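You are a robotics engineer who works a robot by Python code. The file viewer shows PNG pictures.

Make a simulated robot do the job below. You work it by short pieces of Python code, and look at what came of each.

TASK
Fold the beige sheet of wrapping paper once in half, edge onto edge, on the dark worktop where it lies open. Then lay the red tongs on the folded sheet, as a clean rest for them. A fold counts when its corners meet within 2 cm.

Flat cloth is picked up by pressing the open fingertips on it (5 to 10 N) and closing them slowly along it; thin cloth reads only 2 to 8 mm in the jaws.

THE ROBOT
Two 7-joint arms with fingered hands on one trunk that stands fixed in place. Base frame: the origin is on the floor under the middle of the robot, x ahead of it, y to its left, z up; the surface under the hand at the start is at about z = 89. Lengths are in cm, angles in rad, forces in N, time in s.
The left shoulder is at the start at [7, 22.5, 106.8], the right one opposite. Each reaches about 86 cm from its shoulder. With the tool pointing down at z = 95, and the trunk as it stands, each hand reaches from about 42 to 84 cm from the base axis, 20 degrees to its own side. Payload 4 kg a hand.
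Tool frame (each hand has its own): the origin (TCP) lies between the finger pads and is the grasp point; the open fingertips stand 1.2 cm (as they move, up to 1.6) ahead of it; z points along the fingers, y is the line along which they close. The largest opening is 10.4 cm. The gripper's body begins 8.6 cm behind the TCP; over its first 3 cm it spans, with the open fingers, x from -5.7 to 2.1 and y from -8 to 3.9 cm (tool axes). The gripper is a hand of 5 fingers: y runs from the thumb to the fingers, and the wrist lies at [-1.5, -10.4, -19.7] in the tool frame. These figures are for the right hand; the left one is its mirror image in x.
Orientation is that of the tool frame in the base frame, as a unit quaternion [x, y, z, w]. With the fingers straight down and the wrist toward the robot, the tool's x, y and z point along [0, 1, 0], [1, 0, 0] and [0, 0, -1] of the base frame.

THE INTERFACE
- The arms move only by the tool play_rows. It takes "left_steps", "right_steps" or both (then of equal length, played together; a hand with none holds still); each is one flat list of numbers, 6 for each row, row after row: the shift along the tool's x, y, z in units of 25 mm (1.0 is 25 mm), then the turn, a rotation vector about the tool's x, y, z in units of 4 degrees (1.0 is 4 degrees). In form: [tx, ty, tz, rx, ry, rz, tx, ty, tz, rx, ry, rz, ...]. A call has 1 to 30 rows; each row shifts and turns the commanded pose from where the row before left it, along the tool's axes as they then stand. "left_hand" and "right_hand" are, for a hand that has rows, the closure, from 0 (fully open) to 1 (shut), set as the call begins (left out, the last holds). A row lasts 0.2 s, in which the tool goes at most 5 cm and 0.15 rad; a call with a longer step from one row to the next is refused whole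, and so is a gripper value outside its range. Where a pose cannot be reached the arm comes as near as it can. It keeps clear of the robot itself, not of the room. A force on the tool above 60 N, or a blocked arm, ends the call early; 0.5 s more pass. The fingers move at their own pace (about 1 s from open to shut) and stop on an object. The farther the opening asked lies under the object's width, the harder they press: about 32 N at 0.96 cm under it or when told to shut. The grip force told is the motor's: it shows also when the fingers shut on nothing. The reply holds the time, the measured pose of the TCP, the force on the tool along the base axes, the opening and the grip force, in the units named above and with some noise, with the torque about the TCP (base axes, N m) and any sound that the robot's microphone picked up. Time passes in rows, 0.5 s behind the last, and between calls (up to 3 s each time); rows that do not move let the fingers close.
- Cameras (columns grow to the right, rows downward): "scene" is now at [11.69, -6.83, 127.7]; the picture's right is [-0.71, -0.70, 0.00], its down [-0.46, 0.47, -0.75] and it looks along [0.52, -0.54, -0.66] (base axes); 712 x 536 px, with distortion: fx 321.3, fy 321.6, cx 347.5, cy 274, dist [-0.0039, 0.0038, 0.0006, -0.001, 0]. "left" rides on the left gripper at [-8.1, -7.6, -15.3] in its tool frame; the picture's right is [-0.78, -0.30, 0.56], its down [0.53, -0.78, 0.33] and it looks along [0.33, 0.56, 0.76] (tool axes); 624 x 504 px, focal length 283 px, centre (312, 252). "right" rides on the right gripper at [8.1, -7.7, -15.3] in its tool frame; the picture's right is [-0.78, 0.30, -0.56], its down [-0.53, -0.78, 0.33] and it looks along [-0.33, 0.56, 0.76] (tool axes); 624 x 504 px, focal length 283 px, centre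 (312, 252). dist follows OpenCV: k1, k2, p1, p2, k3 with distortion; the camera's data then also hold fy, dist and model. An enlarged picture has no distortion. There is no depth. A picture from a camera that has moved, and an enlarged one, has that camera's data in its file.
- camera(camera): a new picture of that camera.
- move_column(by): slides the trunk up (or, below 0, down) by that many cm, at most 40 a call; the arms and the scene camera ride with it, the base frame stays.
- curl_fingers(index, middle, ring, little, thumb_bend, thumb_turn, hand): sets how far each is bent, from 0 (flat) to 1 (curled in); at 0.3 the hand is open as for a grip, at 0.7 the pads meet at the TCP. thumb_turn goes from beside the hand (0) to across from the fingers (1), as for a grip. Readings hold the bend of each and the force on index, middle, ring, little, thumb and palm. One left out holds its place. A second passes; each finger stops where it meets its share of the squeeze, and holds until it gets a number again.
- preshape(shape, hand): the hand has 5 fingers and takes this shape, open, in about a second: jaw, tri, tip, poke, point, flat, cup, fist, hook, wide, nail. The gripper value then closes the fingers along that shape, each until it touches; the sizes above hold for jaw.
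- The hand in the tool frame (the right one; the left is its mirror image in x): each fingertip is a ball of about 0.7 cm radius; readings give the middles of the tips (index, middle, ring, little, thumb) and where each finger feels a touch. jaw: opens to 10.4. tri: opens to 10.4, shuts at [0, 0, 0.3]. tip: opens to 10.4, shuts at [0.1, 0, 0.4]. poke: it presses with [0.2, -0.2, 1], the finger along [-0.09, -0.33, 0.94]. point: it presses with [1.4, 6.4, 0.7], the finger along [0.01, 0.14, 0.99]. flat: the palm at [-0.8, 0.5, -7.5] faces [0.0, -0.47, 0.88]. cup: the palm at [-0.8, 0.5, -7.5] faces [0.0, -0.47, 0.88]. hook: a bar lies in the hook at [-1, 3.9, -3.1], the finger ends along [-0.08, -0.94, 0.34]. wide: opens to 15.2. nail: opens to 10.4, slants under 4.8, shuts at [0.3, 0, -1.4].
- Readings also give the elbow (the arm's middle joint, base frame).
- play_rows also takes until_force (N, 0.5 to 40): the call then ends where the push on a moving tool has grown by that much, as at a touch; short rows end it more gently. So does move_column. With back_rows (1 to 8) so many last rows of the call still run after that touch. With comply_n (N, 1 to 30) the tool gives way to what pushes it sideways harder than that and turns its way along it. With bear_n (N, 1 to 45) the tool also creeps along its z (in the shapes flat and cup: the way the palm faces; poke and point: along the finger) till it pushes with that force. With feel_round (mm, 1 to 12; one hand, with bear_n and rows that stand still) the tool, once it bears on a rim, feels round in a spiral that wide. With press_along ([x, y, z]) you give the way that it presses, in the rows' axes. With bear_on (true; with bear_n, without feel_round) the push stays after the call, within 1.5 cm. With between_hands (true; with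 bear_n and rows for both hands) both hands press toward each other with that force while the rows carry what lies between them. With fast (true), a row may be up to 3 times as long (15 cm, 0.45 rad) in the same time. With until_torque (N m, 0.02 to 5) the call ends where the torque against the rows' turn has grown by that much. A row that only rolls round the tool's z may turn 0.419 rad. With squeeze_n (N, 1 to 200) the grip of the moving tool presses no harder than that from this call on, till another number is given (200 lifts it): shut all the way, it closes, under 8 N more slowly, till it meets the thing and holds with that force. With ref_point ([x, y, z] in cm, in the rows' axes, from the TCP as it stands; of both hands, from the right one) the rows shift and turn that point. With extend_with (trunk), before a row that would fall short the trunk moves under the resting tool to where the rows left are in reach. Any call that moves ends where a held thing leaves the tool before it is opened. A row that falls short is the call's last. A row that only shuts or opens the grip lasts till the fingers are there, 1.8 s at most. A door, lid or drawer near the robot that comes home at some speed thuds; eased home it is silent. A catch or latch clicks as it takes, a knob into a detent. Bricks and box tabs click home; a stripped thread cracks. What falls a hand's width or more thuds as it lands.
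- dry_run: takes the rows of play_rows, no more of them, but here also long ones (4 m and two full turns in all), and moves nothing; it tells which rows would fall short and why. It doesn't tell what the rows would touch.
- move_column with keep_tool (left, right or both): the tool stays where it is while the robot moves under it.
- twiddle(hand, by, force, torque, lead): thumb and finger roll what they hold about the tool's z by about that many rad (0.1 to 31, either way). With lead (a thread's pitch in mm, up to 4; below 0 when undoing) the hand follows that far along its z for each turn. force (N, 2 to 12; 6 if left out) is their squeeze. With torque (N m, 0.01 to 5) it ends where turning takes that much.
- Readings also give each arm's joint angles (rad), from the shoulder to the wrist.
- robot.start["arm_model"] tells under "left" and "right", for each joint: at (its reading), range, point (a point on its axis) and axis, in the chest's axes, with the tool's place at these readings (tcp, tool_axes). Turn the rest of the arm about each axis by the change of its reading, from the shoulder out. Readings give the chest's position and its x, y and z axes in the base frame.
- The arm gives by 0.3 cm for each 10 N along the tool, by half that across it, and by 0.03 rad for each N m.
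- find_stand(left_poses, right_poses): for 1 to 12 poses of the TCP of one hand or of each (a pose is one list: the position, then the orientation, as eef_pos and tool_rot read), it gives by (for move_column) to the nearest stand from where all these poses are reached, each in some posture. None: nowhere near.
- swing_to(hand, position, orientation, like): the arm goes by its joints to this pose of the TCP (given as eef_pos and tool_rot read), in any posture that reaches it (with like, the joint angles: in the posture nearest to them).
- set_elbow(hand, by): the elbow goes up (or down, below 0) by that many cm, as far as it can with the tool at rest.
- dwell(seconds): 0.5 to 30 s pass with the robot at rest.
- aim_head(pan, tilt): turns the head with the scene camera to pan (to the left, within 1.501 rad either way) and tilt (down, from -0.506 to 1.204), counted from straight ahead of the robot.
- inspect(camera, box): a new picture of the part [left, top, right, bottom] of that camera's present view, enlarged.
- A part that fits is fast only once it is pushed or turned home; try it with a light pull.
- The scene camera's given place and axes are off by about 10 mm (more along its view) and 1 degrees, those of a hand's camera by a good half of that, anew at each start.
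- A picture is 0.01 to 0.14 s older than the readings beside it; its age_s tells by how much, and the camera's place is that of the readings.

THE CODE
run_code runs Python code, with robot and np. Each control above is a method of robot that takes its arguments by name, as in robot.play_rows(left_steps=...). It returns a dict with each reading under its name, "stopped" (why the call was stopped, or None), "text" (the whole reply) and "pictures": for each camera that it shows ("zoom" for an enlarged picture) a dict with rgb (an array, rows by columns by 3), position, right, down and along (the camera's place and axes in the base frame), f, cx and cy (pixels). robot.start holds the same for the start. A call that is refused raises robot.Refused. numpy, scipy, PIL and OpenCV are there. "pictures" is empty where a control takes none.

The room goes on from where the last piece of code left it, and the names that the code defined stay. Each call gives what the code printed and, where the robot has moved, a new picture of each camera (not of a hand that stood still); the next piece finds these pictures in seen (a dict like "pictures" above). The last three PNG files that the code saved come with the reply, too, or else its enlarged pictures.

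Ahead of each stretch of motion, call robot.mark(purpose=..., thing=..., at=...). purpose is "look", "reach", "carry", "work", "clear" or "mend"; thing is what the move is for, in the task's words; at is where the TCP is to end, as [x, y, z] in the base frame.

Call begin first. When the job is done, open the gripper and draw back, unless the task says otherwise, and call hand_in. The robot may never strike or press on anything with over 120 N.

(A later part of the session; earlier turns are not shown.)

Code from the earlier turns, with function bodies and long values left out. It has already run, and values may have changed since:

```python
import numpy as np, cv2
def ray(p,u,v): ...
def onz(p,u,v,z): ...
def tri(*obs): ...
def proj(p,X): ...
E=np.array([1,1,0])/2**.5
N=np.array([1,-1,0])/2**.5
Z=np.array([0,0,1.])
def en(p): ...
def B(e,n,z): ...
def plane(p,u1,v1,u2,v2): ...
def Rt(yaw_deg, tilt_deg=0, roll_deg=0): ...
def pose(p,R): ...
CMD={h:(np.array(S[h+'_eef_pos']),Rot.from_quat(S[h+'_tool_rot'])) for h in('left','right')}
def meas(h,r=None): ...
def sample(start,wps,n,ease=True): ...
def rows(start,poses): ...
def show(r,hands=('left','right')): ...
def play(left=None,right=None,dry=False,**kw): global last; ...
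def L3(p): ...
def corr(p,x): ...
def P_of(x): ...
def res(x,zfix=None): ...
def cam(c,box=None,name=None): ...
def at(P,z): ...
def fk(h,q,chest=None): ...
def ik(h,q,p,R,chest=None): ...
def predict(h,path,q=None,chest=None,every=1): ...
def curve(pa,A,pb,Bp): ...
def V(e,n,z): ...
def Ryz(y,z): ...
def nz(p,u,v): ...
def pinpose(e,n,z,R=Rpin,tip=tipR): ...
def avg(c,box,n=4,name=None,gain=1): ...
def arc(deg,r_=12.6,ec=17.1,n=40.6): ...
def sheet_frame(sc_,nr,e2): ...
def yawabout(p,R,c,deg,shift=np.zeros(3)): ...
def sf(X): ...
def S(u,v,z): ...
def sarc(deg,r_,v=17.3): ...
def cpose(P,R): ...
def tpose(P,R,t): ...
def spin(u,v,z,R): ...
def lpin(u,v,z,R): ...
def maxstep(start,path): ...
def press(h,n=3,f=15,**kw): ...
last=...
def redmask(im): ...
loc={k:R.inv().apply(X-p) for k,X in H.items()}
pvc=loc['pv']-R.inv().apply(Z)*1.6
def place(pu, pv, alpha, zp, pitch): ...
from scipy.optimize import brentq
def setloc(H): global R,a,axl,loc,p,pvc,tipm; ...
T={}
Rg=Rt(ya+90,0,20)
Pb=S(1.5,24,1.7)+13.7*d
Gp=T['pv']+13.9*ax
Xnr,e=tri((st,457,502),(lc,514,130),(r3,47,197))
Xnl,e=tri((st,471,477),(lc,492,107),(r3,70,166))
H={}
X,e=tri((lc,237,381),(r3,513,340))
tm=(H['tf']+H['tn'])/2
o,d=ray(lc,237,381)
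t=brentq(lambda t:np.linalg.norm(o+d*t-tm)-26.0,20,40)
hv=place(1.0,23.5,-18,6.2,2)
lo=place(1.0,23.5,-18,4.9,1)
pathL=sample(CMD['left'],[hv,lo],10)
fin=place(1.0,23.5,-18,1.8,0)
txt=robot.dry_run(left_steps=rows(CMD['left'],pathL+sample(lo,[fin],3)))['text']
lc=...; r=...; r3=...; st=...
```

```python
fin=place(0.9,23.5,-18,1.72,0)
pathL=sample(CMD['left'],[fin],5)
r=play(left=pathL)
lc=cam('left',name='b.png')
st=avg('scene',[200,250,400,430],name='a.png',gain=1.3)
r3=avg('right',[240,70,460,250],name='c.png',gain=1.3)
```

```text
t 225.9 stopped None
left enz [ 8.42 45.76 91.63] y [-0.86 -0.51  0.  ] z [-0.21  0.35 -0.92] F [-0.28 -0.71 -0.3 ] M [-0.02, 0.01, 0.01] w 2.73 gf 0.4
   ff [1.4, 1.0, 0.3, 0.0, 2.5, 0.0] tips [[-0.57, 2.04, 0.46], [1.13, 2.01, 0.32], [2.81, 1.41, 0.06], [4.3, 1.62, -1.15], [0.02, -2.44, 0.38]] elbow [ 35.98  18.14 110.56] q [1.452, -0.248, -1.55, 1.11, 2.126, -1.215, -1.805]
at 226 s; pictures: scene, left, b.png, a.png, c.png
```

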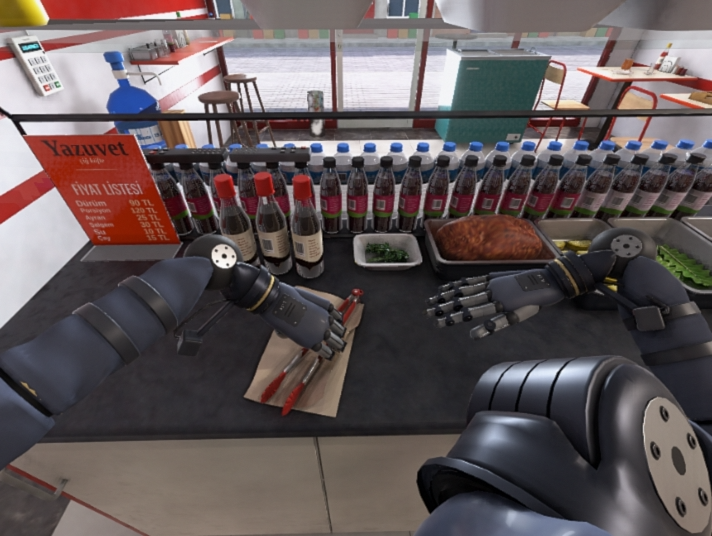

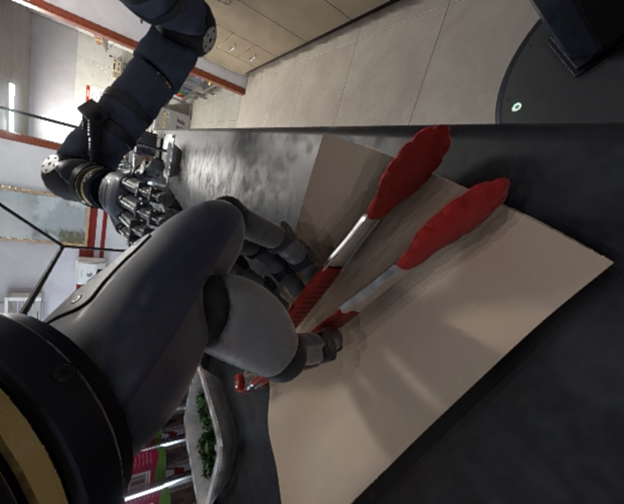

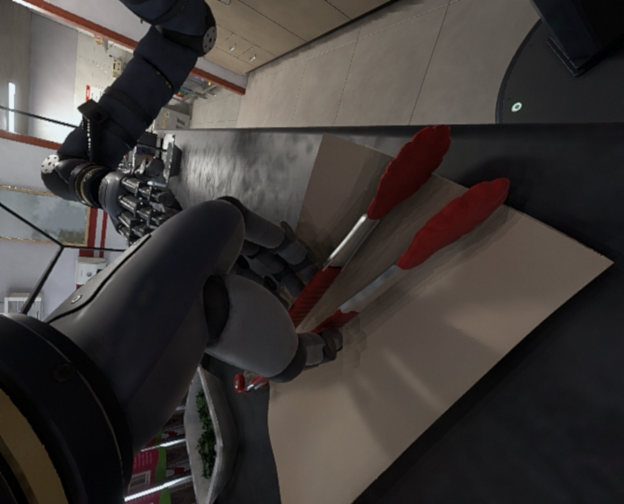

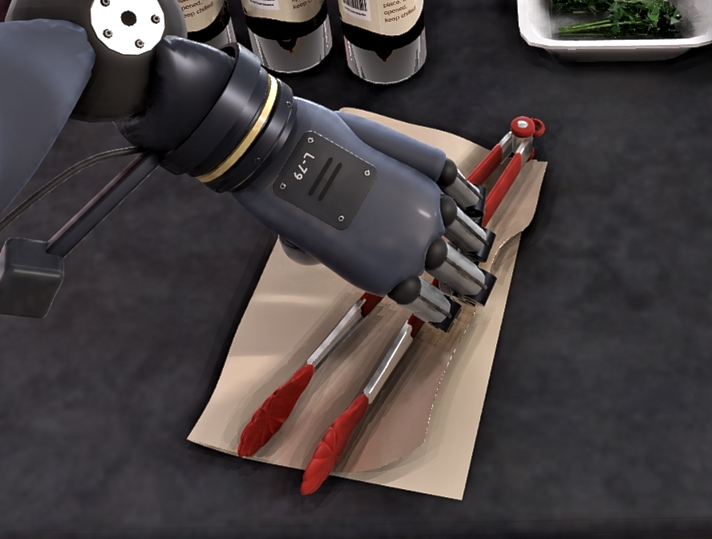

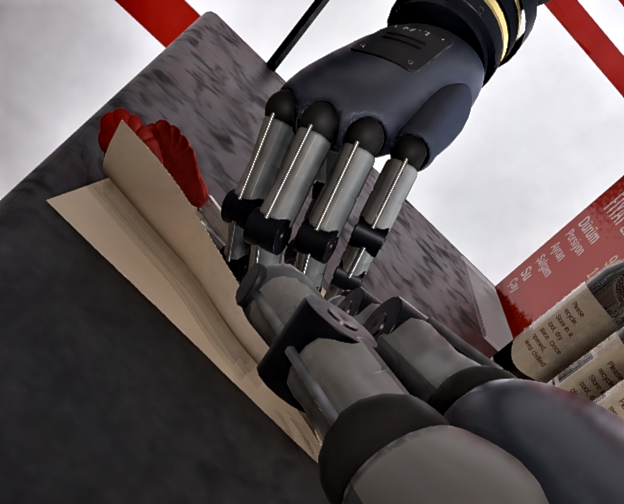

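```python
Xnr,e=tri((st,462,499),(r3,47,200));print('NR',sf(Xnr),e)
X,e=tri((st,424,441),(r3,123,121),(lc,323,133));print('NL',sf(X),e)
X,e=tri((st,385,467),(r3,102,163));print('mid',sf(X),e)
for nm,obs in [('tf',[(st,305,493),(lc,449,127)]),('tn',[(st,243,455),(lc,508,181)]),('fold',[(st,187,438),(lc,614,263)])]:
    X,e=tri(*obs);print(nm,sf(X),e)
p,R=meas('left');print([sf(p+R.apply(t)) for t in last['left_fingertips']])
s3=avg('scene',[270,330,370,425],name='a.png',gain=2)
r4=avg('right',[250,100,370,230],name='c.png',gain=2)
```

```text
NR [-0.2   0.23 -0.25] [0.05, 0.05]
NL [1.47 0.54 4.44] [0.1, 0.12, 0.12]
mid [3.68 0.31 1.39] [0.05, 0.05]
tf [ 7.01 -1.88  1.87] [0.04, 0.04]
tn [10.68 -0.67  1.87] [0.04, 0.04]
fold [14.44  0.34  0.37] [0.02, 0.02]
[array([3.1 , 9.38, 1.68]), array([ 2.65, 10.82,  2.5 ]), array([ 2.77, 12.36,  3.41]), array([ 2.3 , 13.13,  5.12]), array([ 7.19, 11.28,  1.99])]
at 226 s; pictures: a.png, c.png
```

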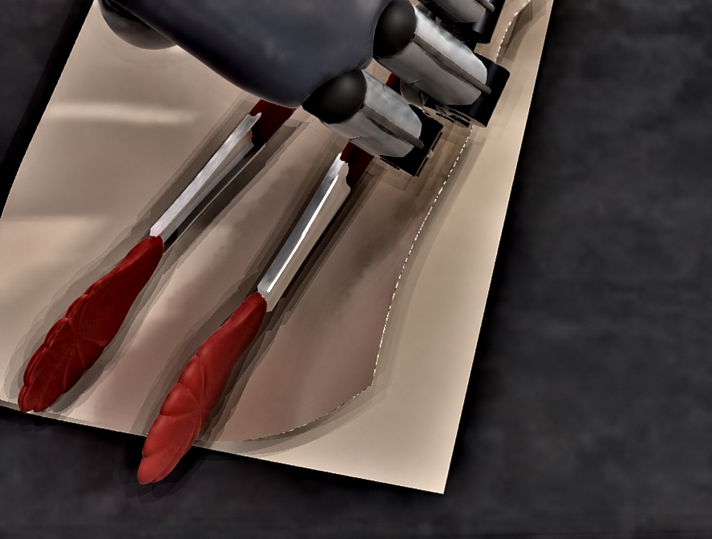

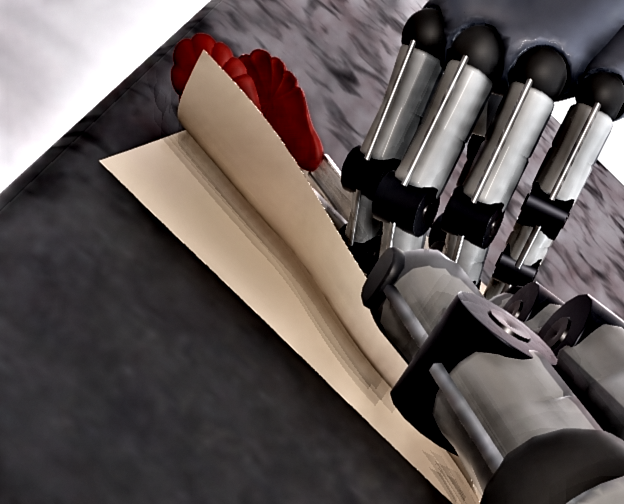

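```python
CMD['left']=meas('left');q,Q=CMD['left']
setloc({k:q+Q.apply(x) for k,x in loc.items()})
hv=place(1.5,23.8,-6.5,5.2,1.5)
pathL=sample(CMD['left'],[(q+3.2*Z,Q),hv],7)
print(maxstep(CMD['left'],pathL))
robot.mark(purpose='mend',thing='red tongs',at=[float(x) for x in place(1.5,23.8,-6.5,1.7,0)[0]])
r=play(left=pathL)
lc=cam('left',name='b.png')
st=avg('scene',[200,250,400,430],name='a.png',gain=1.3)
r3=avg('right',[240,70,460,250],name='c.png',gain=1.3)
p1,R1=meas('left')
for k,x in loc.items(): print(k,proj(lc,p1+R1.apply(x)).round(),proj(st,p1+R1.apply(x)).round(),proj(r3,p1+R1.apply(x)).round())
```

```text
axis yaw 149.57072236558943 pitch 0.2207159036696376
(np.float64(1.4070095287600282), np.float64(0.06733408040464052))
t 227.8 stopped None
left enz [ 6.53 45.11 95.47] y [-0.94 -0.33  0.01] z [-0.13  0.36 -0.92] F [ 0.42  0.14 -1.1 ] M [-0.01, 0.03, -0.01] w 2.73 gf 0.7
   ff [1.3, 1.0, 0.4, 0.0, 2.6, 0.0] tips [[-0.57, 2.04, 0.46], [1.13, 2.01, 0.32], [2.81, 1.41, 0.06], [4.3, 1.62, -1.15], [0.02, -2.44, 0.38]] elbow [ 37.15  17.72 113.3 ] q [1.532, -0.211, -1.534, 1.283, 2.066, -1.068, -1.464]
tf [452. 129.] [382. 482.] [105.  39.]
tn [510. 186.] [304. 455.] [144.  49.]
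nf [371. 218.] [427. 370.] [195. 134.]
nn [400. 268.] [354. 349.] [227. 122.]
pv [237. 382.] [516.  81.] [517. 442.]
at 228 s; pictures: scene, left, b.png, a.png, c.png
```

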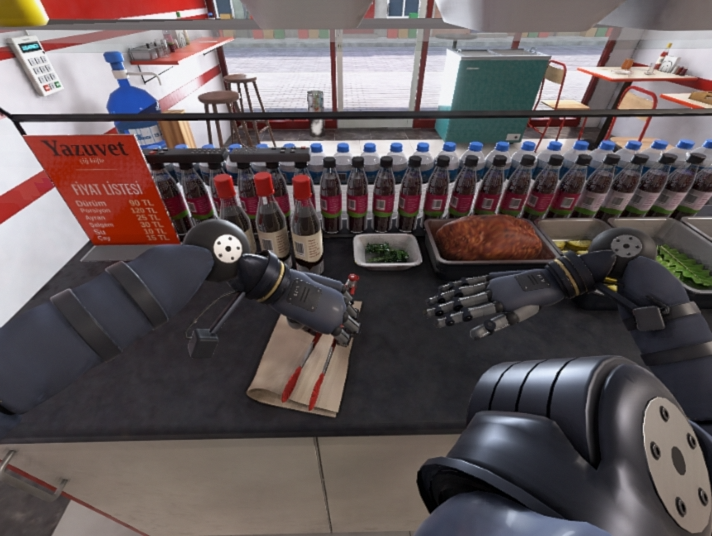

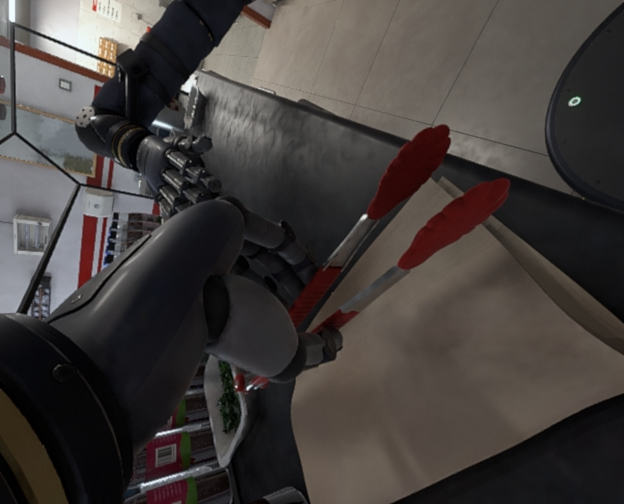

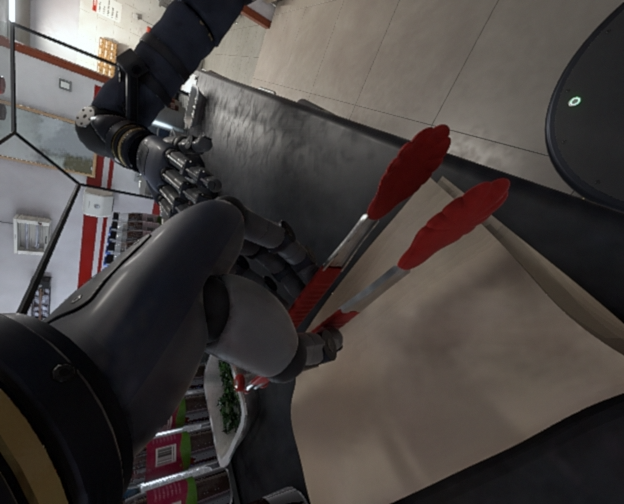

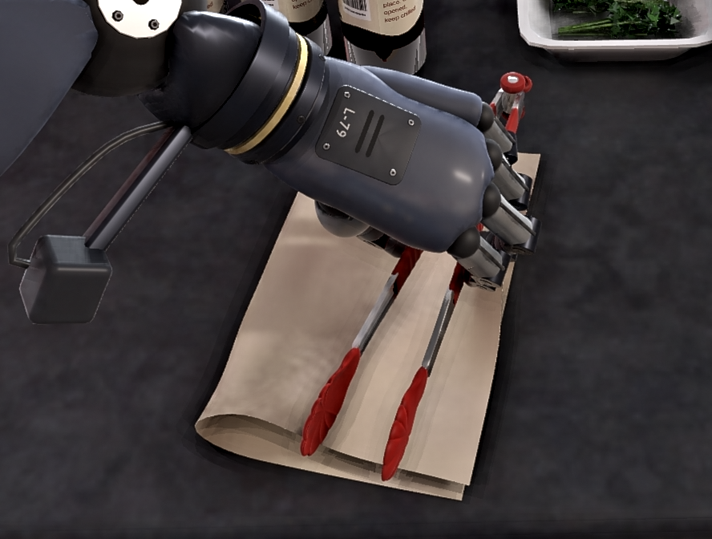

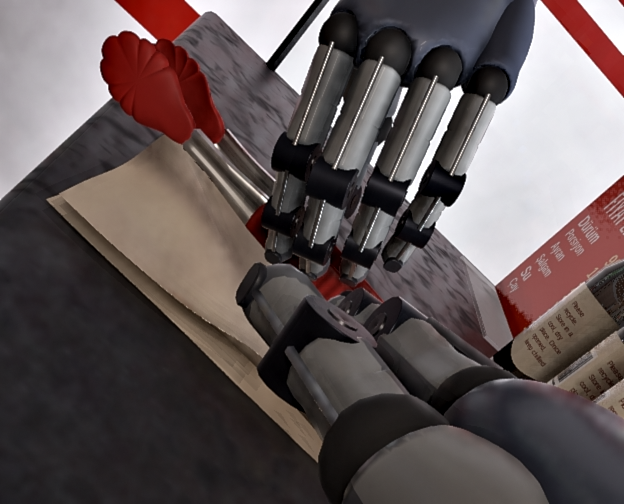

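```python
Xnr,e=tri((st,462,500),(r3,47,199));print('NR',sf(Xnr),e)
X,e=tri((st,470,486),(r3,60,193));print('NL',sf(X),e)
print('FL',[sf(onz(st,541,155,z)) for z in (89.5,90,90.5,91)])
print('bottom edge',sf(onz(r3,315,462,89.2)),sf(onz(r3,180,327,89.2)),sf(onz(st,501,305,89.15)))
print('pivot top',sf(tri((st,513,79),(lc,237,382))[0]),sf(p1+R1.apply(loc['pv'])))
print('tf',sf(tri((st,385,480),(lc,449,127))[0]),sf(p1+R1.apply(loc['tf'])))
```

```text
NR [-0.21  0.2  -0.22] [0.03, 0.03]
NL [-0.54  0.61  0.59] [0.02, 0.02]
FL [array([-0.2 , 23.95,  0.2 ]), array([-0.27, 23.48,  0.7 ]), array([-0.33, 23.  ,  1.2 ]), array([-0.4 , 22.53,  1.7 ])]
bottom edge [-0.69 17.7  -0.1 ] [-0.4   8.57 -0.1 ] [ 0.15 11.86 -0.15]
pivot top [ 1.65 23.62  6.96] [ 1.53 23.7   6.83]
tf [ 2.5  -2.35  6.05] [ 2.61 -2.38  5.96]
at 228 s; pictures: none, as the robot has not moved
```

```python
fin=place(1.35,23.9,-6.1,1.6,0)
pathL=sample(CMD['left'],[fin],6)
r=play(left=pathL)
lc=cam('left',name='b.png')
st=avg('scene',[200,250,400,430],name='a.png',gain=1.3)
r3=avg('right',[240,70,460,250],name='c.png',gain=1.3)
```

```text
t 229.4 stopped None
left enz [ 6.24 45.01 91.54] y [-0.95 -0.32  0.01] z [-0.14  0.39 -0.91] F [ 0.   -0.99 -1.2 ] M [0.01, -0.04, 0.03] w 2.73 gf 1.4
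   ff [1.2, 1.0, 0.4, 0.1, 2.6, 0.1] tips [[-0.57, 2.04, 0.46], [1.13, 2.01, 0.32], [2.81, 1.41, 0.06], [4.3, 1.62, -1.15], [0.02, -2.44, 0.38]] elbow [ 37.22  17.64 111.83] q [1.482, -0.195, -1.609, 1.309, 2.046, -0.969, -1.503]
at 229 s; pictures: scene, left, b.png, a.png, c.png
```

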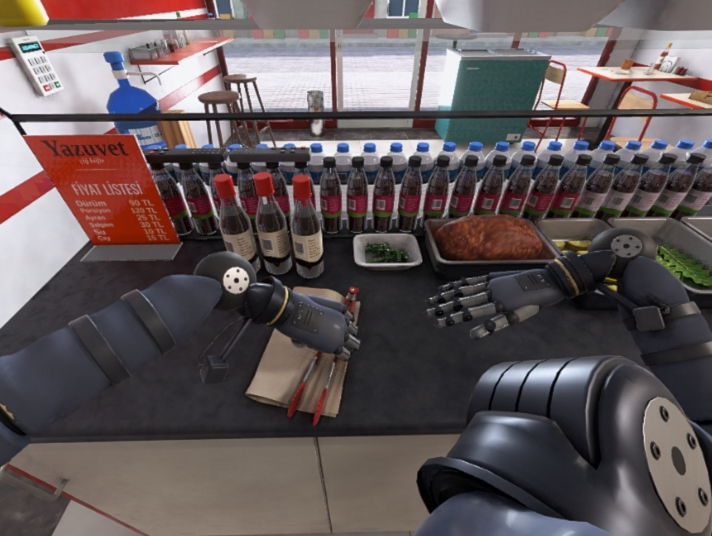

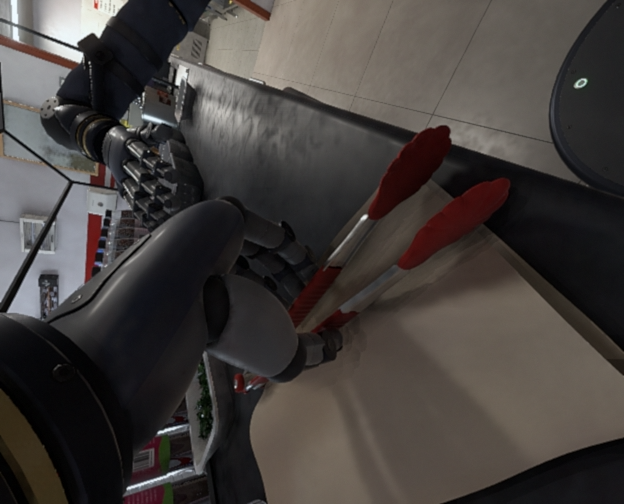

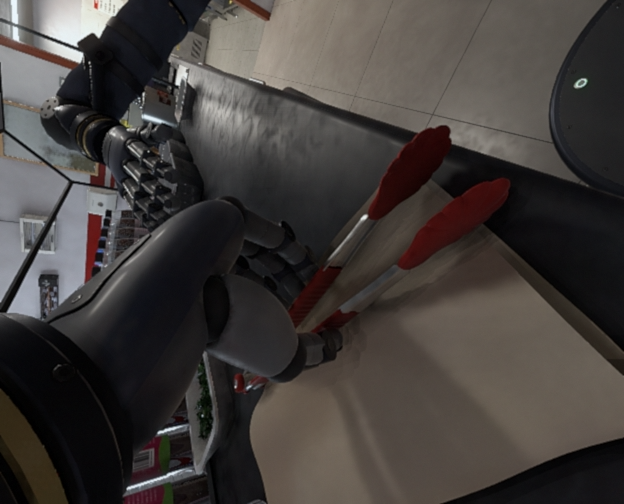

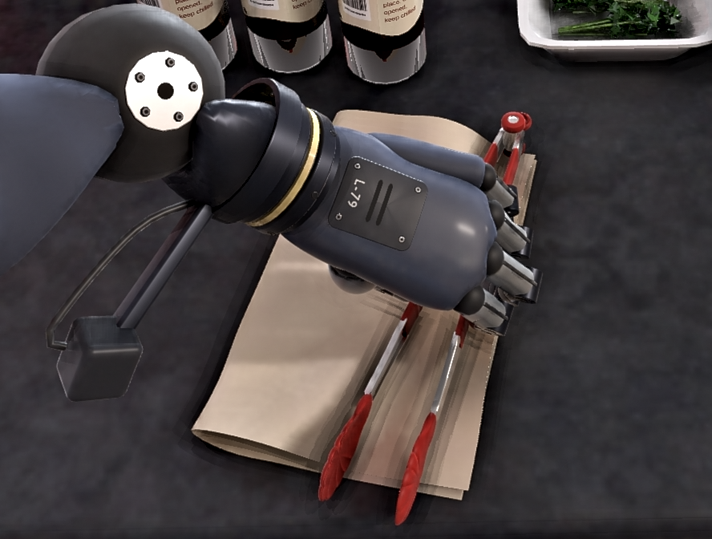

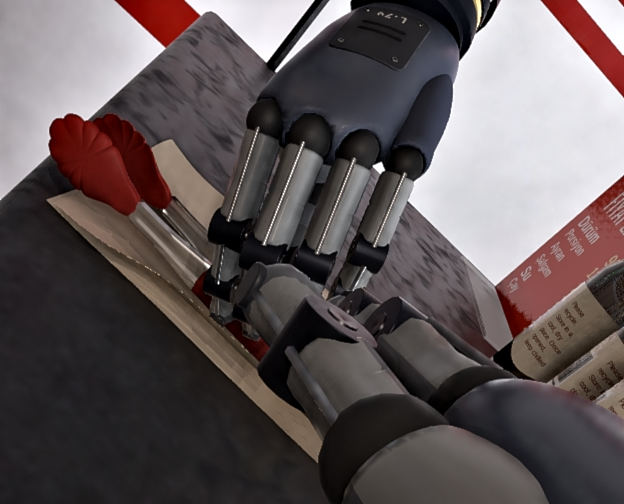

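```python
q,Q=CMD['left']
robot.mark(purpose='clear',thing='red tongs',at=[float(x) for x in B(28,44,101)])
r=play(left=[(q-0.15*Z,Q),(q-0.15*Z,Q)],left_hand=0.47)
lc=cam('left',name='b.png')
st=avg('scene',[200,250,400,430],name='a.png',gain=1.3)
r3=avg('right',[240,70,460,250],name='c.png',gain=1.3)
```

```text
t 230.3 stopped None
left enz [ 6.27 45.13 91.29] y [-0.95 -0.32  0.01] z [-0.14  0.39 -0.91] F [-0.35  0.49 -0.1 ] M [0.0, 0.02, -0.05] w 4.53 gf 0.1
   ff [0.0, 0.0, 0.0, 0.0, 0.1, 0.0] tips [[-0.59, 3.16, 0.44], [1.12, 3.11, 0.42], [2.79, 2.71, 0.09], [4.25, 2.77, -1.07], [0.01, -3.41, 0.35]] elbow [ 37.11  17.27 111.27] q [1.478, -0.199, -1.611, 1.302, 2.044, -0.969, -1.506]
at 230 s; pictures: scene, left, b.png, a.png, c.png
```

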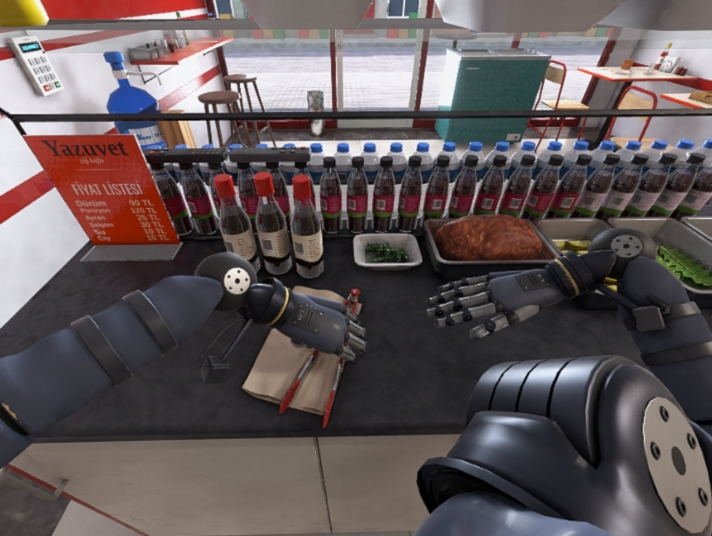

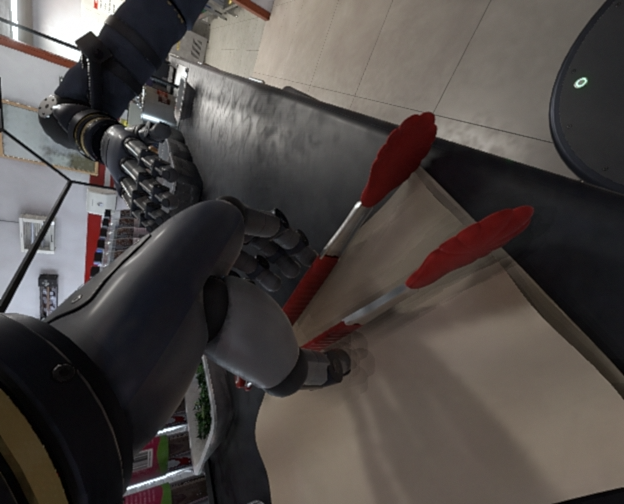

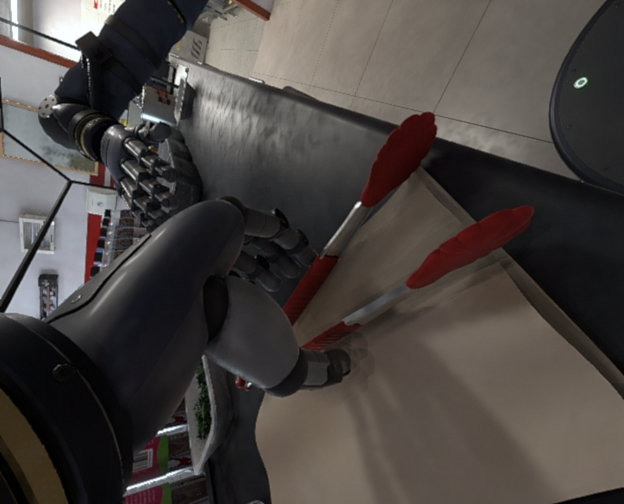

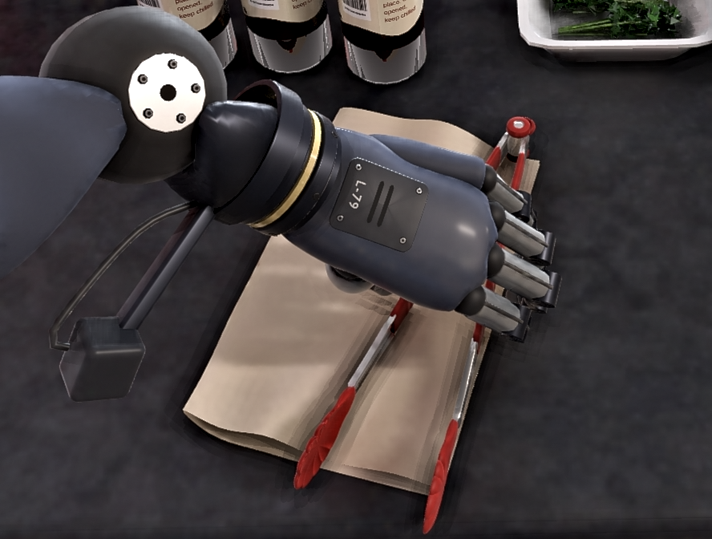

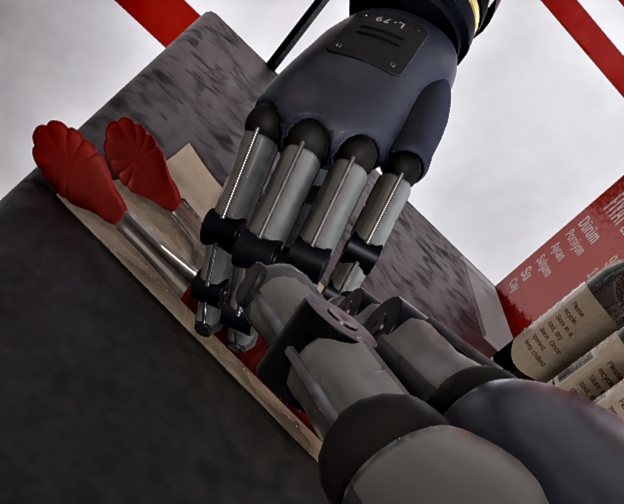

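```python
s3=avg('scene',[275,370,355,435],name='a.png',gain=1.5)
l3=avg('left',[350,100,550,290],name='b.png',gain=1.5)
r4=avg('right',[245,105,325,185],name='c.png',gain=1.5)
```

```text
at 230 s; pictures: a.png, b.png, c.png
```

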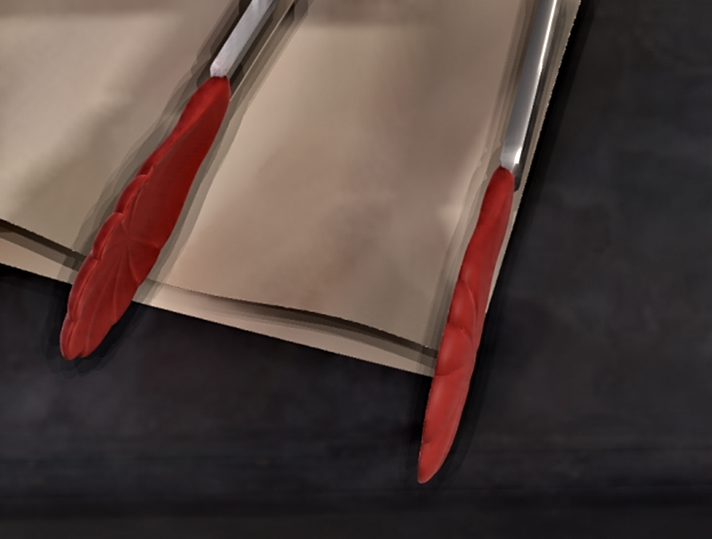

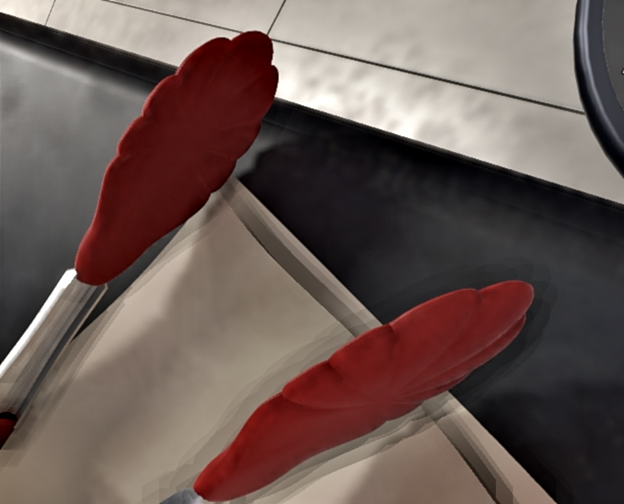

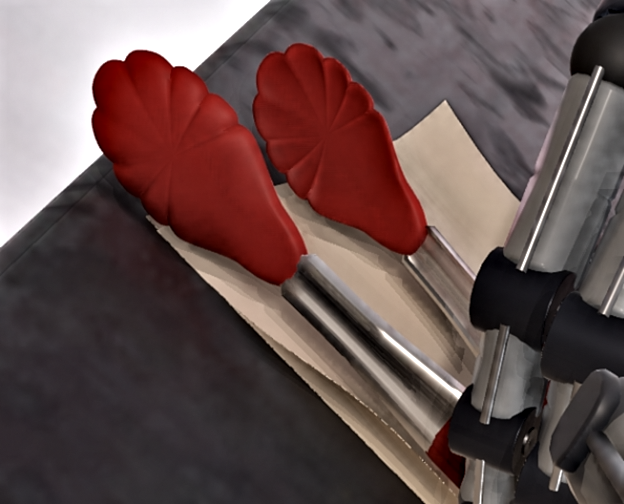

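```python
A1=onz(s3,5,266,89.15);A2=onz(s3,430,375,89.15);print(en(A1),en(A2))
Xnr=onz(r4,147,216,89.15);print('NR',en(Xnr),proj(s3,Xnr))
E2=onz(r4,420,500,89.15);E3=onz(r3,315,466,89.15)
print('edge',en(E2),en(E3),'FL',en(onz(st,540,160,89.6)))
sP=avg('scene',[325,275,375,325],name='a.png',gain=1.5)
for nm,obs in [('tf',[(s3,426,481),(l3,262,35)]),('tn',[(s3,68,357),(l3,532,290)]),('nf',[(s3,510,168),(l3,80,272)])]:
    X,e=tri(*obs);T[nm]=X;print(nm,en(X),e)
```

```text
[15.32 37.26 89.15] [ 7.29 35.06 89.15]
NR [ 6.46 34.88 89.15] [475.45 384.28]
edge [ 4.13 42.68 89.15] [ 1.14 51.8  89.15] FL [ 0.62 57.4  89.6 ]
tf [ 7.15 32.47 90.88] [0.02, 0.02]
tn [13.48 34.59 91.08] [0.0, 0.0]
nf [ 5.84 37.84 91.23] [0.07, 0.07]
at 230 s; pictures: a.png
```

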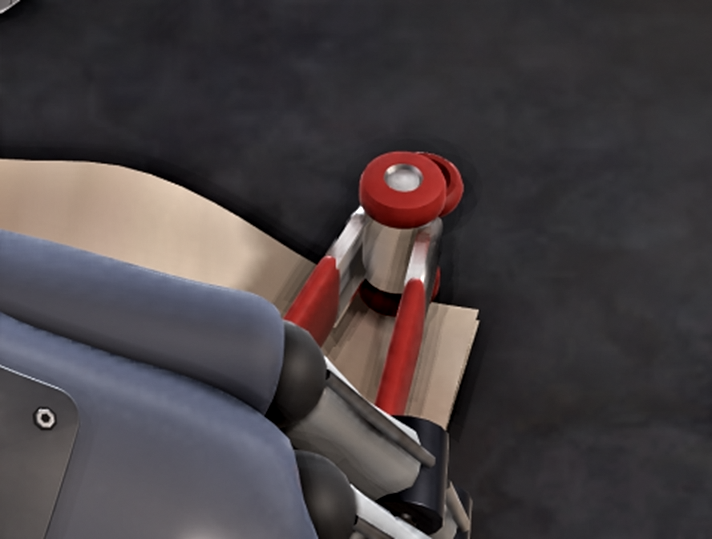

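```python
Xfr=onz(sP,480,321,89.15);NR=Xnr.copy();v_=Xfr-NR;print(np.linalg.norm(v_));v_/=np.linalg.norm(v_);u_=np.cross(Z,v_);NR[2]=89.3
print('yaw',np.degrees(np.arctan2(v_@E,v_@N)),'FL',sf(onz(sP,479,308,89.5)),sf(A1),sf(A2))
mid=(T['tf']+T['tn'])/2
o,d=ray(sP,403,176)
for z in (92.1,92.4,92.7):
    X=o+d*(z-o[2])/d[2];print(z,sf(X),np.linalg.norm((X-mid)[:2]))
print('cap near rim',sf(onz(sP,395,315,89.3)),sf(onz(sP,395,315,89.6)))
print(sf(T['tf']),sf(T['tn']),sf(T['nf']))
p,R=meas('left');print('expected pv',sf(p+R.apply(loc['pv'])),'tcp',sf(p))
print('tri pv',sf(tri((sP,403,176),(lc,239,383))[0]))
```

```text
23.333910098982834
yaw -14.505219231642483 FL [ 0.03 23.33  0.2 ] [ 9.17  0.09 -0.15] [ 0.85 -0.03 -0.15]
92.1 [ 1.62 23.85  2.8 ] 26.178586045480863
92.4 [ 1.55 23.55  3.1 ] 25.885560447807677
92.7 [ 1.49 23.25  3.4 ] 25.592822895090464
cap near rim [ 1.56 22.98  0.  ] [ 1.49 22.7   0.3 ]
[ 0.06 -2.51  1.58] [ 6.72 -2.03  1.78] [0.13 3.02 1.93]
expected pv [ 1.65 23.59  3.05] tcp [2.38 9.98 1.99]
tri pv [ 1.65 23.91  2.77]
at 230 s; pictures: none, as the robot has not moved
```

```python
CMD['left']=meas('left');q,Q=CMD['left']
robot.mark(purpose='mend',thing='red tongs',at=[float(x) for x in q+1.0*u_])
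r=play(left=[(q,Q)]*3,left_hand=0.68,squeeze_n=12)
print(last['left_touch'])
if not r['stopped'] and last['left_finger forces'][4]>1.2:
    PV=S(1.6,23.7,0)
    tgt=yawabout(q+3.7*Z,Q,PV,-4.3)
    pathL=sample(CMD['left'],[(q+2.9*Z,Q),tgt],6)
    r=play(left=pathL);print(last['left_touch'])
lc=cam('left',name='b.png')
st=avg('scene',[200,250,400,430],name='a.png',gain=1.3)
r3=avg('right',[240,70,460,250],name='c.png',gain=1.3)
```

```text
t 232.0 stopped None
left enz [ 6.29 45.15 91.25] y [-0.95 -0.32  0.01] z [-0.14  0.39 -0.91] F [-0.71 -0.42  0.4 ] M [-0.03, 0.01, 0.02] w 2.91 gf 3.4
   ff [2.2, 0.7, 0.0, 0.1, 2.8, 0.0] tips [[-0.56, 1.96, 0.37], [1.14, 2.09, 0.35], [2.73, 1.75, 0.06], [4.28, 1.98, -1.18], [-0.03, -1.61, 0.24]] elbow [ 37.53  17.31 111.29] q [1.478, -0.199, -1.611, 1.302, 2.044, -0.969, -1.506]
[[-0.6, 1.41, 0.3], [1.1, 1.48, 0.29], None, None, [0.02, -1.16, 0.22]]
t 233.9 stopped None
left enz [ 7.18 45.45 95.08] y [-0.92 -0.39  0.01] z [-0.16  0.37 -0.91] F [-0.92  0.35 -1.5 ] M [0.02, 0.03, -0.01] w 3.04 gf 1.4
   ff [2.0, 0.3, 0.1, 0.0, 2.2, 0.0] tips [[-0.62, 2.36, 0.33], [1.16, 2.24, 0.36], [2.71, 1.62, 0.02], [4.33, 1.88, -1.19], [0.01, -2.5, 0.19]] elbow [ 36.82  17.71 112.78] q [1.511, -0.208, -1.527, 1.244, 2.091, -1.103, -1.58]
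[[-0.66, 1.79, 0.26], None, None, None, [-0.11, -1.96, 0.26]]
at 234 s; pictures: scene, left, b.png, a.png, c.png
```

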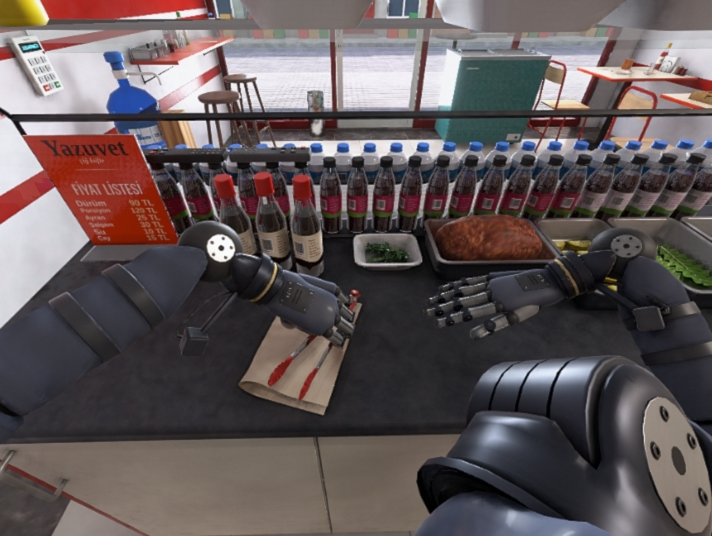

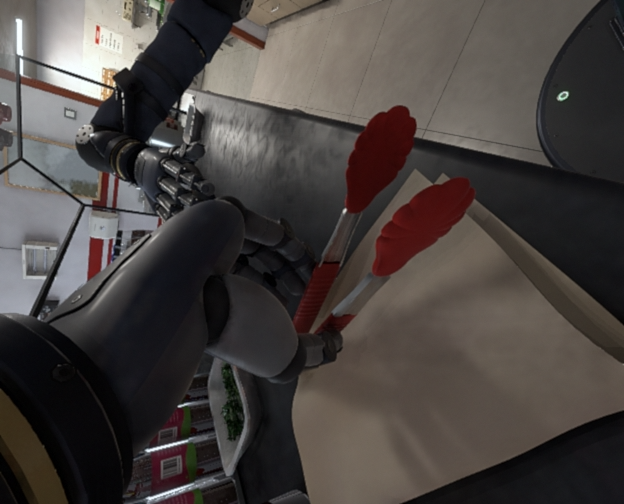

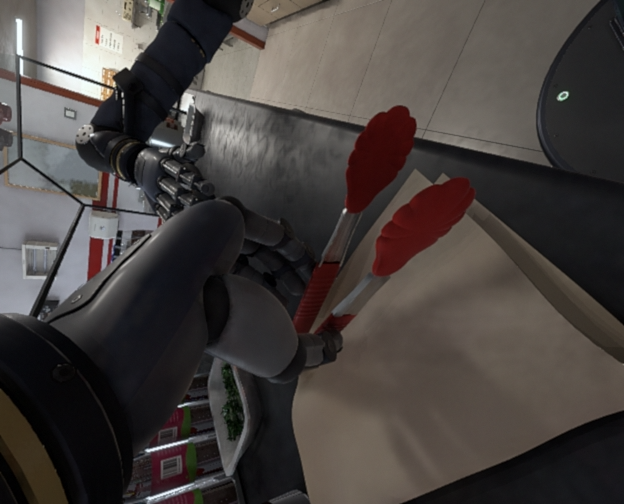

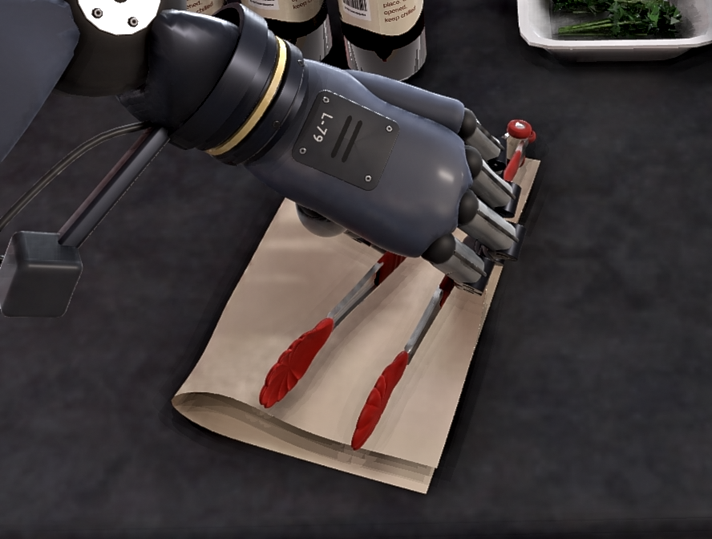

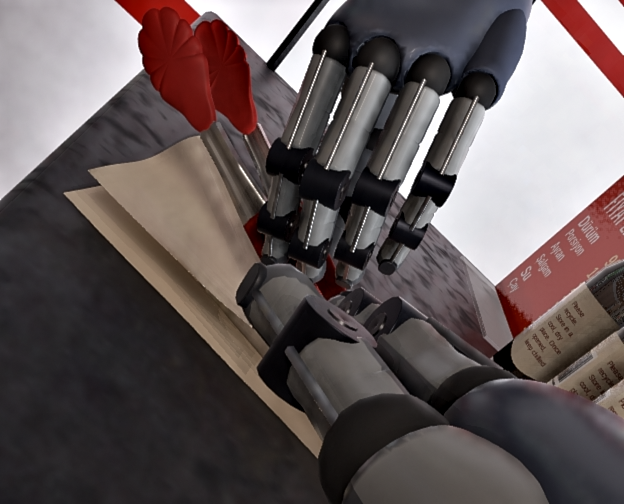

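```python
sP=avg('scene',[325,275,375,325],name='a.png',gain=1.5)
Xnr,e=tri((st,426,493),(r3,63,192),(lc,443,173));print('NR',en(Xnr),e)
Xnl,e=tri((st,437,468),(r3,88,171),(lc,416,169));print('NL',en(Xnl),e)
Xfr=onz(st,540,163,89.15);NR=Xnr.copy();NR[2]=89.15;v_=Xfr-NR;print(np.linalg.norm(v_));v_/=np.linalg.norm(v_);u_=np.cross(Z,v_);NR[2]=89.3
print('yaw',np.degrees(np.arctan2(v_@E,v_@N)),'NL',sf(Xnl))
H={}
for nm,obs in [('tf',[(st,357,448),(lc,402,106),(r3,153,11)]),('tn',[(st,265,407),(lc,470,182),(r3,211,21)]),('nf',[(st,407,353),(lc,353,211),(r3,205,129)]),('nn',[(st,329,321),(lc,377,273),(r3,250,131)])]:
    X,e=tri(*obs);H[nm]=X;print(nm,sf(X),e)
print('pv',sf(onz(st,518,125,92.3)))
p,R=meas('left');print('tcp',sf(p))
```

```text
NR [ 7.3  35.04 89.16] [0.11, 0.08, 0.08]
NL [ 6.69 35.43 91.01] [0.08, 0.07, 0.09]
23.48135594806027
yaw -16.559642443401138 NL [-0.48  0.55  1.71]
tf [ 2.07 -2.15  7.9 ] [0.16, 0.07, 0.22]
tn [ 6.83 -1.52  8.29] [0.38, 0.19, 0.44]
nf [1.7  3.27 6.43] [0.25, 0.07, 0.23]
nn [5.86 3.87 6.82] [0.22, 0.17, 0.18]
pv [ 1.57 23.52  3.  ]
tcp [ 2.86 10.02  5.78]
at 234 s; pictures: a.png
```

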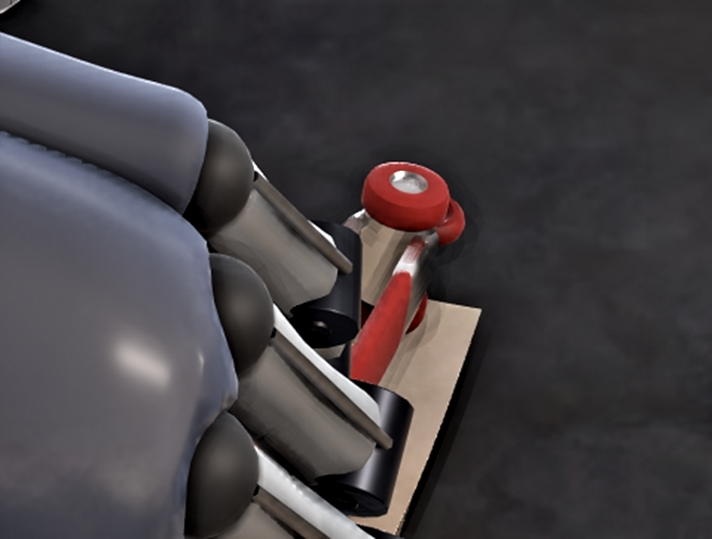

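```python
CMD['left']=meas('left');q,Q=CMD['left'];PV=S(1.55,23.2,0)
w1=yawabout(q-0.8*Z,Q,PV,-2.0);w2=yawabout(q-3.75*Z,Q,PV,-2.0)
pathL=sample(CMD['left'],[w1,w2],7)
robot.mark(purpose='mend',thing='red tongs',at=[float(x) for x in w2[0]])
r=play(left=pathL);print(last['left_touch'])
lc=cam('left',name='b.png')
st=avg('scene',[200,250,400,430],name='a.png',gain=1.3)
r3=avg('right',[240,70,460,250],name='c.png',gain=1.3)
```

```text
t 235.7 stopped None
left enz [ 7.71 45.76 91.41] y [-0.91 -0.42  0.01] z [-0.18  0.37 -0.91] F [ 1.13 -0.14  1.2 ] M [-0.01, 0.01, -0.01] w 3.13 gf 0.6
   ff [1.6, 1.0, 0.0, 0.0, 2.4, 0.1] tips [[-0.64, 2.3, 0.43], [1.12, 2.29, 0.51], [2.71, 1.62, 0.02], [4.33, 1.88, -1.19], [0.01, -2.5, 0.19]] elbow [ 36.49  17.69 110.72] q [1.456, -0.22, -1.569, 1.194, 2.094, -1.103, -1.676]
[[-0.56, 1.74, 0.28], [1.15, 1.72, 0.42], None, None, [-0.02, -1.96, 0.3]]
at 236 s; pictures: scene, left, b.png, a.png, c.png
```

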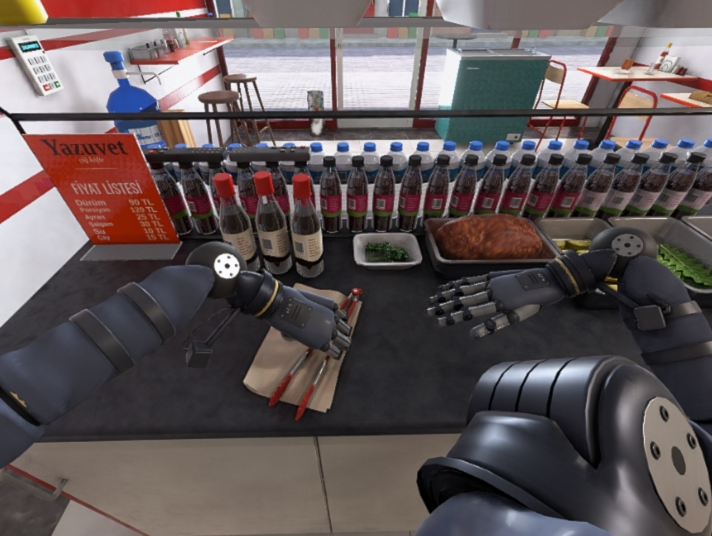

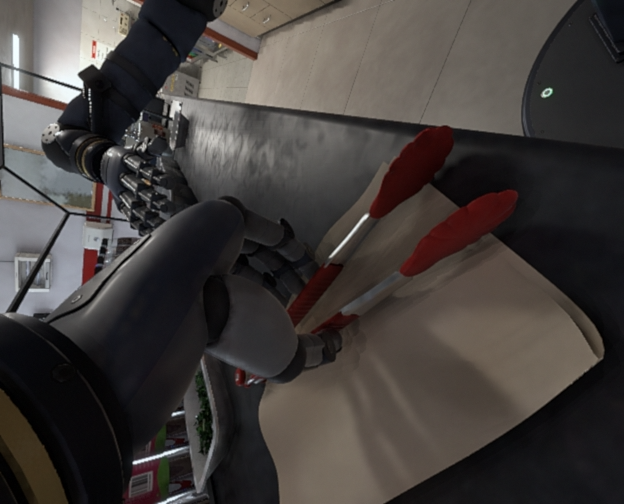

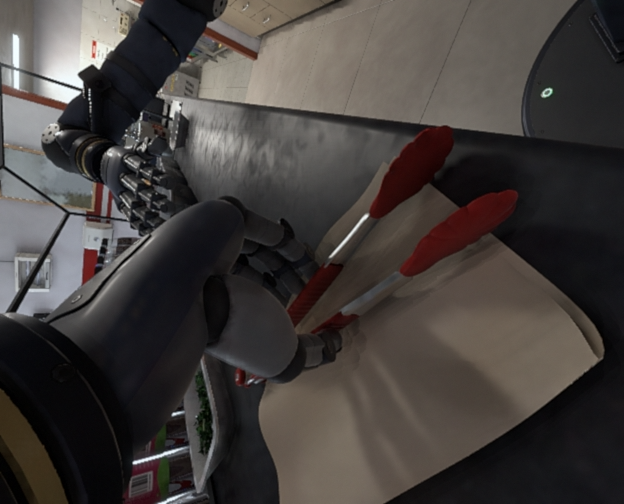

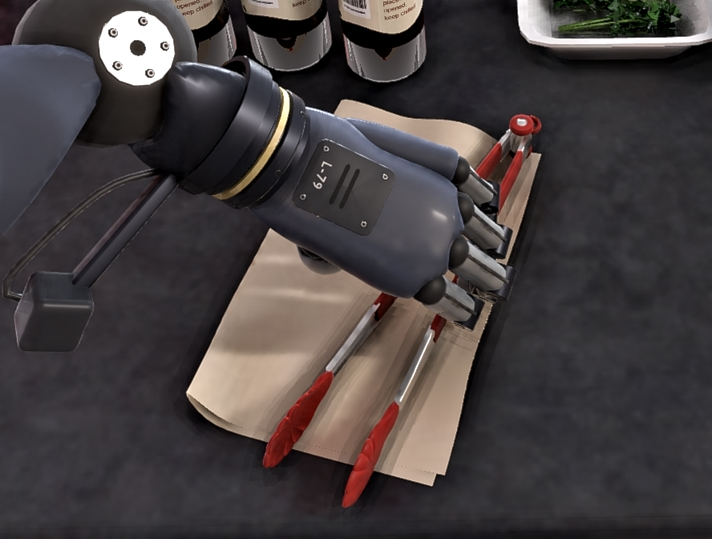

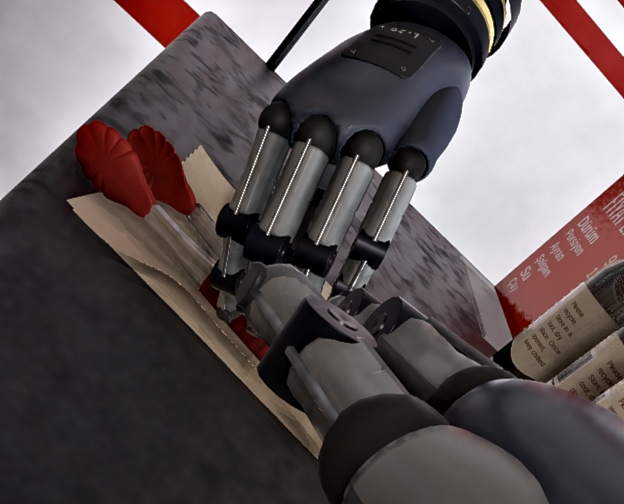

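```python
Xnr,e=tri((st,432,486),(r3,66,200));print('NR',en(Xnr),e)
Xnl,e=tri((st,445,474),(r3,75,210));print('NL',en(Xnl),e,np.linalg.norm(Xnl-Xnr))
Xfr=onz(st,541,156,89.4);NR=Xnr.copy();NR[2]=89.15;v_=Xfr-NR;v_[2]=0;print(np.linalg.norm(v_));v_/=np.linalg.norm(v_);u_=np.cross(Z,v_);NR[2]=89.3
print('yaw',np.degrees(np.arctan2(v_@E,v_@N)),'NL',sf(Xnl))
for nm,obs in [('tf',[(st,346,507),(lc,451,128)]),('tn',[(st,266,466),(lc,517,192)]),('nf',[(st,397,404),(lc,372,215)])]:
    X,e=tri(*obs);print(nm,sf(X),e)
print('pv',sf(onz(st,522,121,92.4)))
r4=avg('right',[250,110,340,200],name='c.png',gain=1.5)
```

```text
NR [ 7.05 35.4  89.  ] [0.06, 0.06]
NL [ 6.42 35.98 89.16] [0.02, 0.02] 0.872691902691686
23.32365372123827
yaw -16.276266241960787 NL [-0.45  0.73 -0.14]
tf [ 3.37 -2.68  1.26] [0.0, 0.0]
tn [ 7.84 -1.99  1.62] [0.01, 0.01]
nf [2.74 2.81 1.67] [0.0, 0.0]
pv [ 1.34 23.28  3.1 ]
at 236 s; pictures: c.png
```

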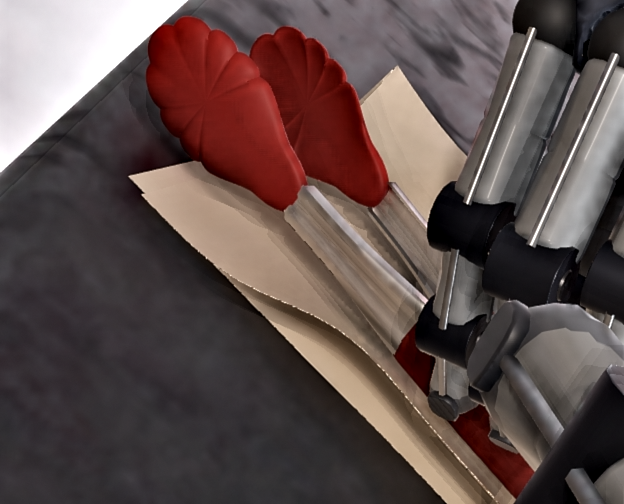

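```python
q,Q=CMD['left']
robot.mark(purpose='clear',thing='red tongs',at=[float(x) for x in B(28,44,101)])
r=play(left=[(q+0.1*Z,Q),(q+0.2*Z,Q)],left_hand=0.47)
lc=cam('left',name='b.png')
st=avg('scene',[200,250,400,430],name='a.png',gain=1.3)
r4=avg('right',[250,110,340,200],name='c.png',gain=1.5)
```

```text
t 237.4 stopped None
left enz [ 7.64 45.72 91.54] y [-0.91 -0.42  0.01] z [-0.18  0.37 -0.91] F [-0.28  1.13  0.5 ] M [0.01, 0.0, 0.03] w 5.64 gf 0.0
   ff [0.0, 0.1, 0.0, 0.0, 0.0, 0.1] tips [[-0.62, 3.52, 0.4], [1.03, 3.53, 0.35], [2.68, 3.53, 0.02], [4.3, 3.69, -1.15], [0.01, -3.6, 0.26]] elbow [ 36.67  17.64 110.92] q [1.457, -0.218, -1.566, 1.199, 2.093, -1.105, -1.67]
at 237 s; pictures: scene, left, b.png, a.png, c.png
```

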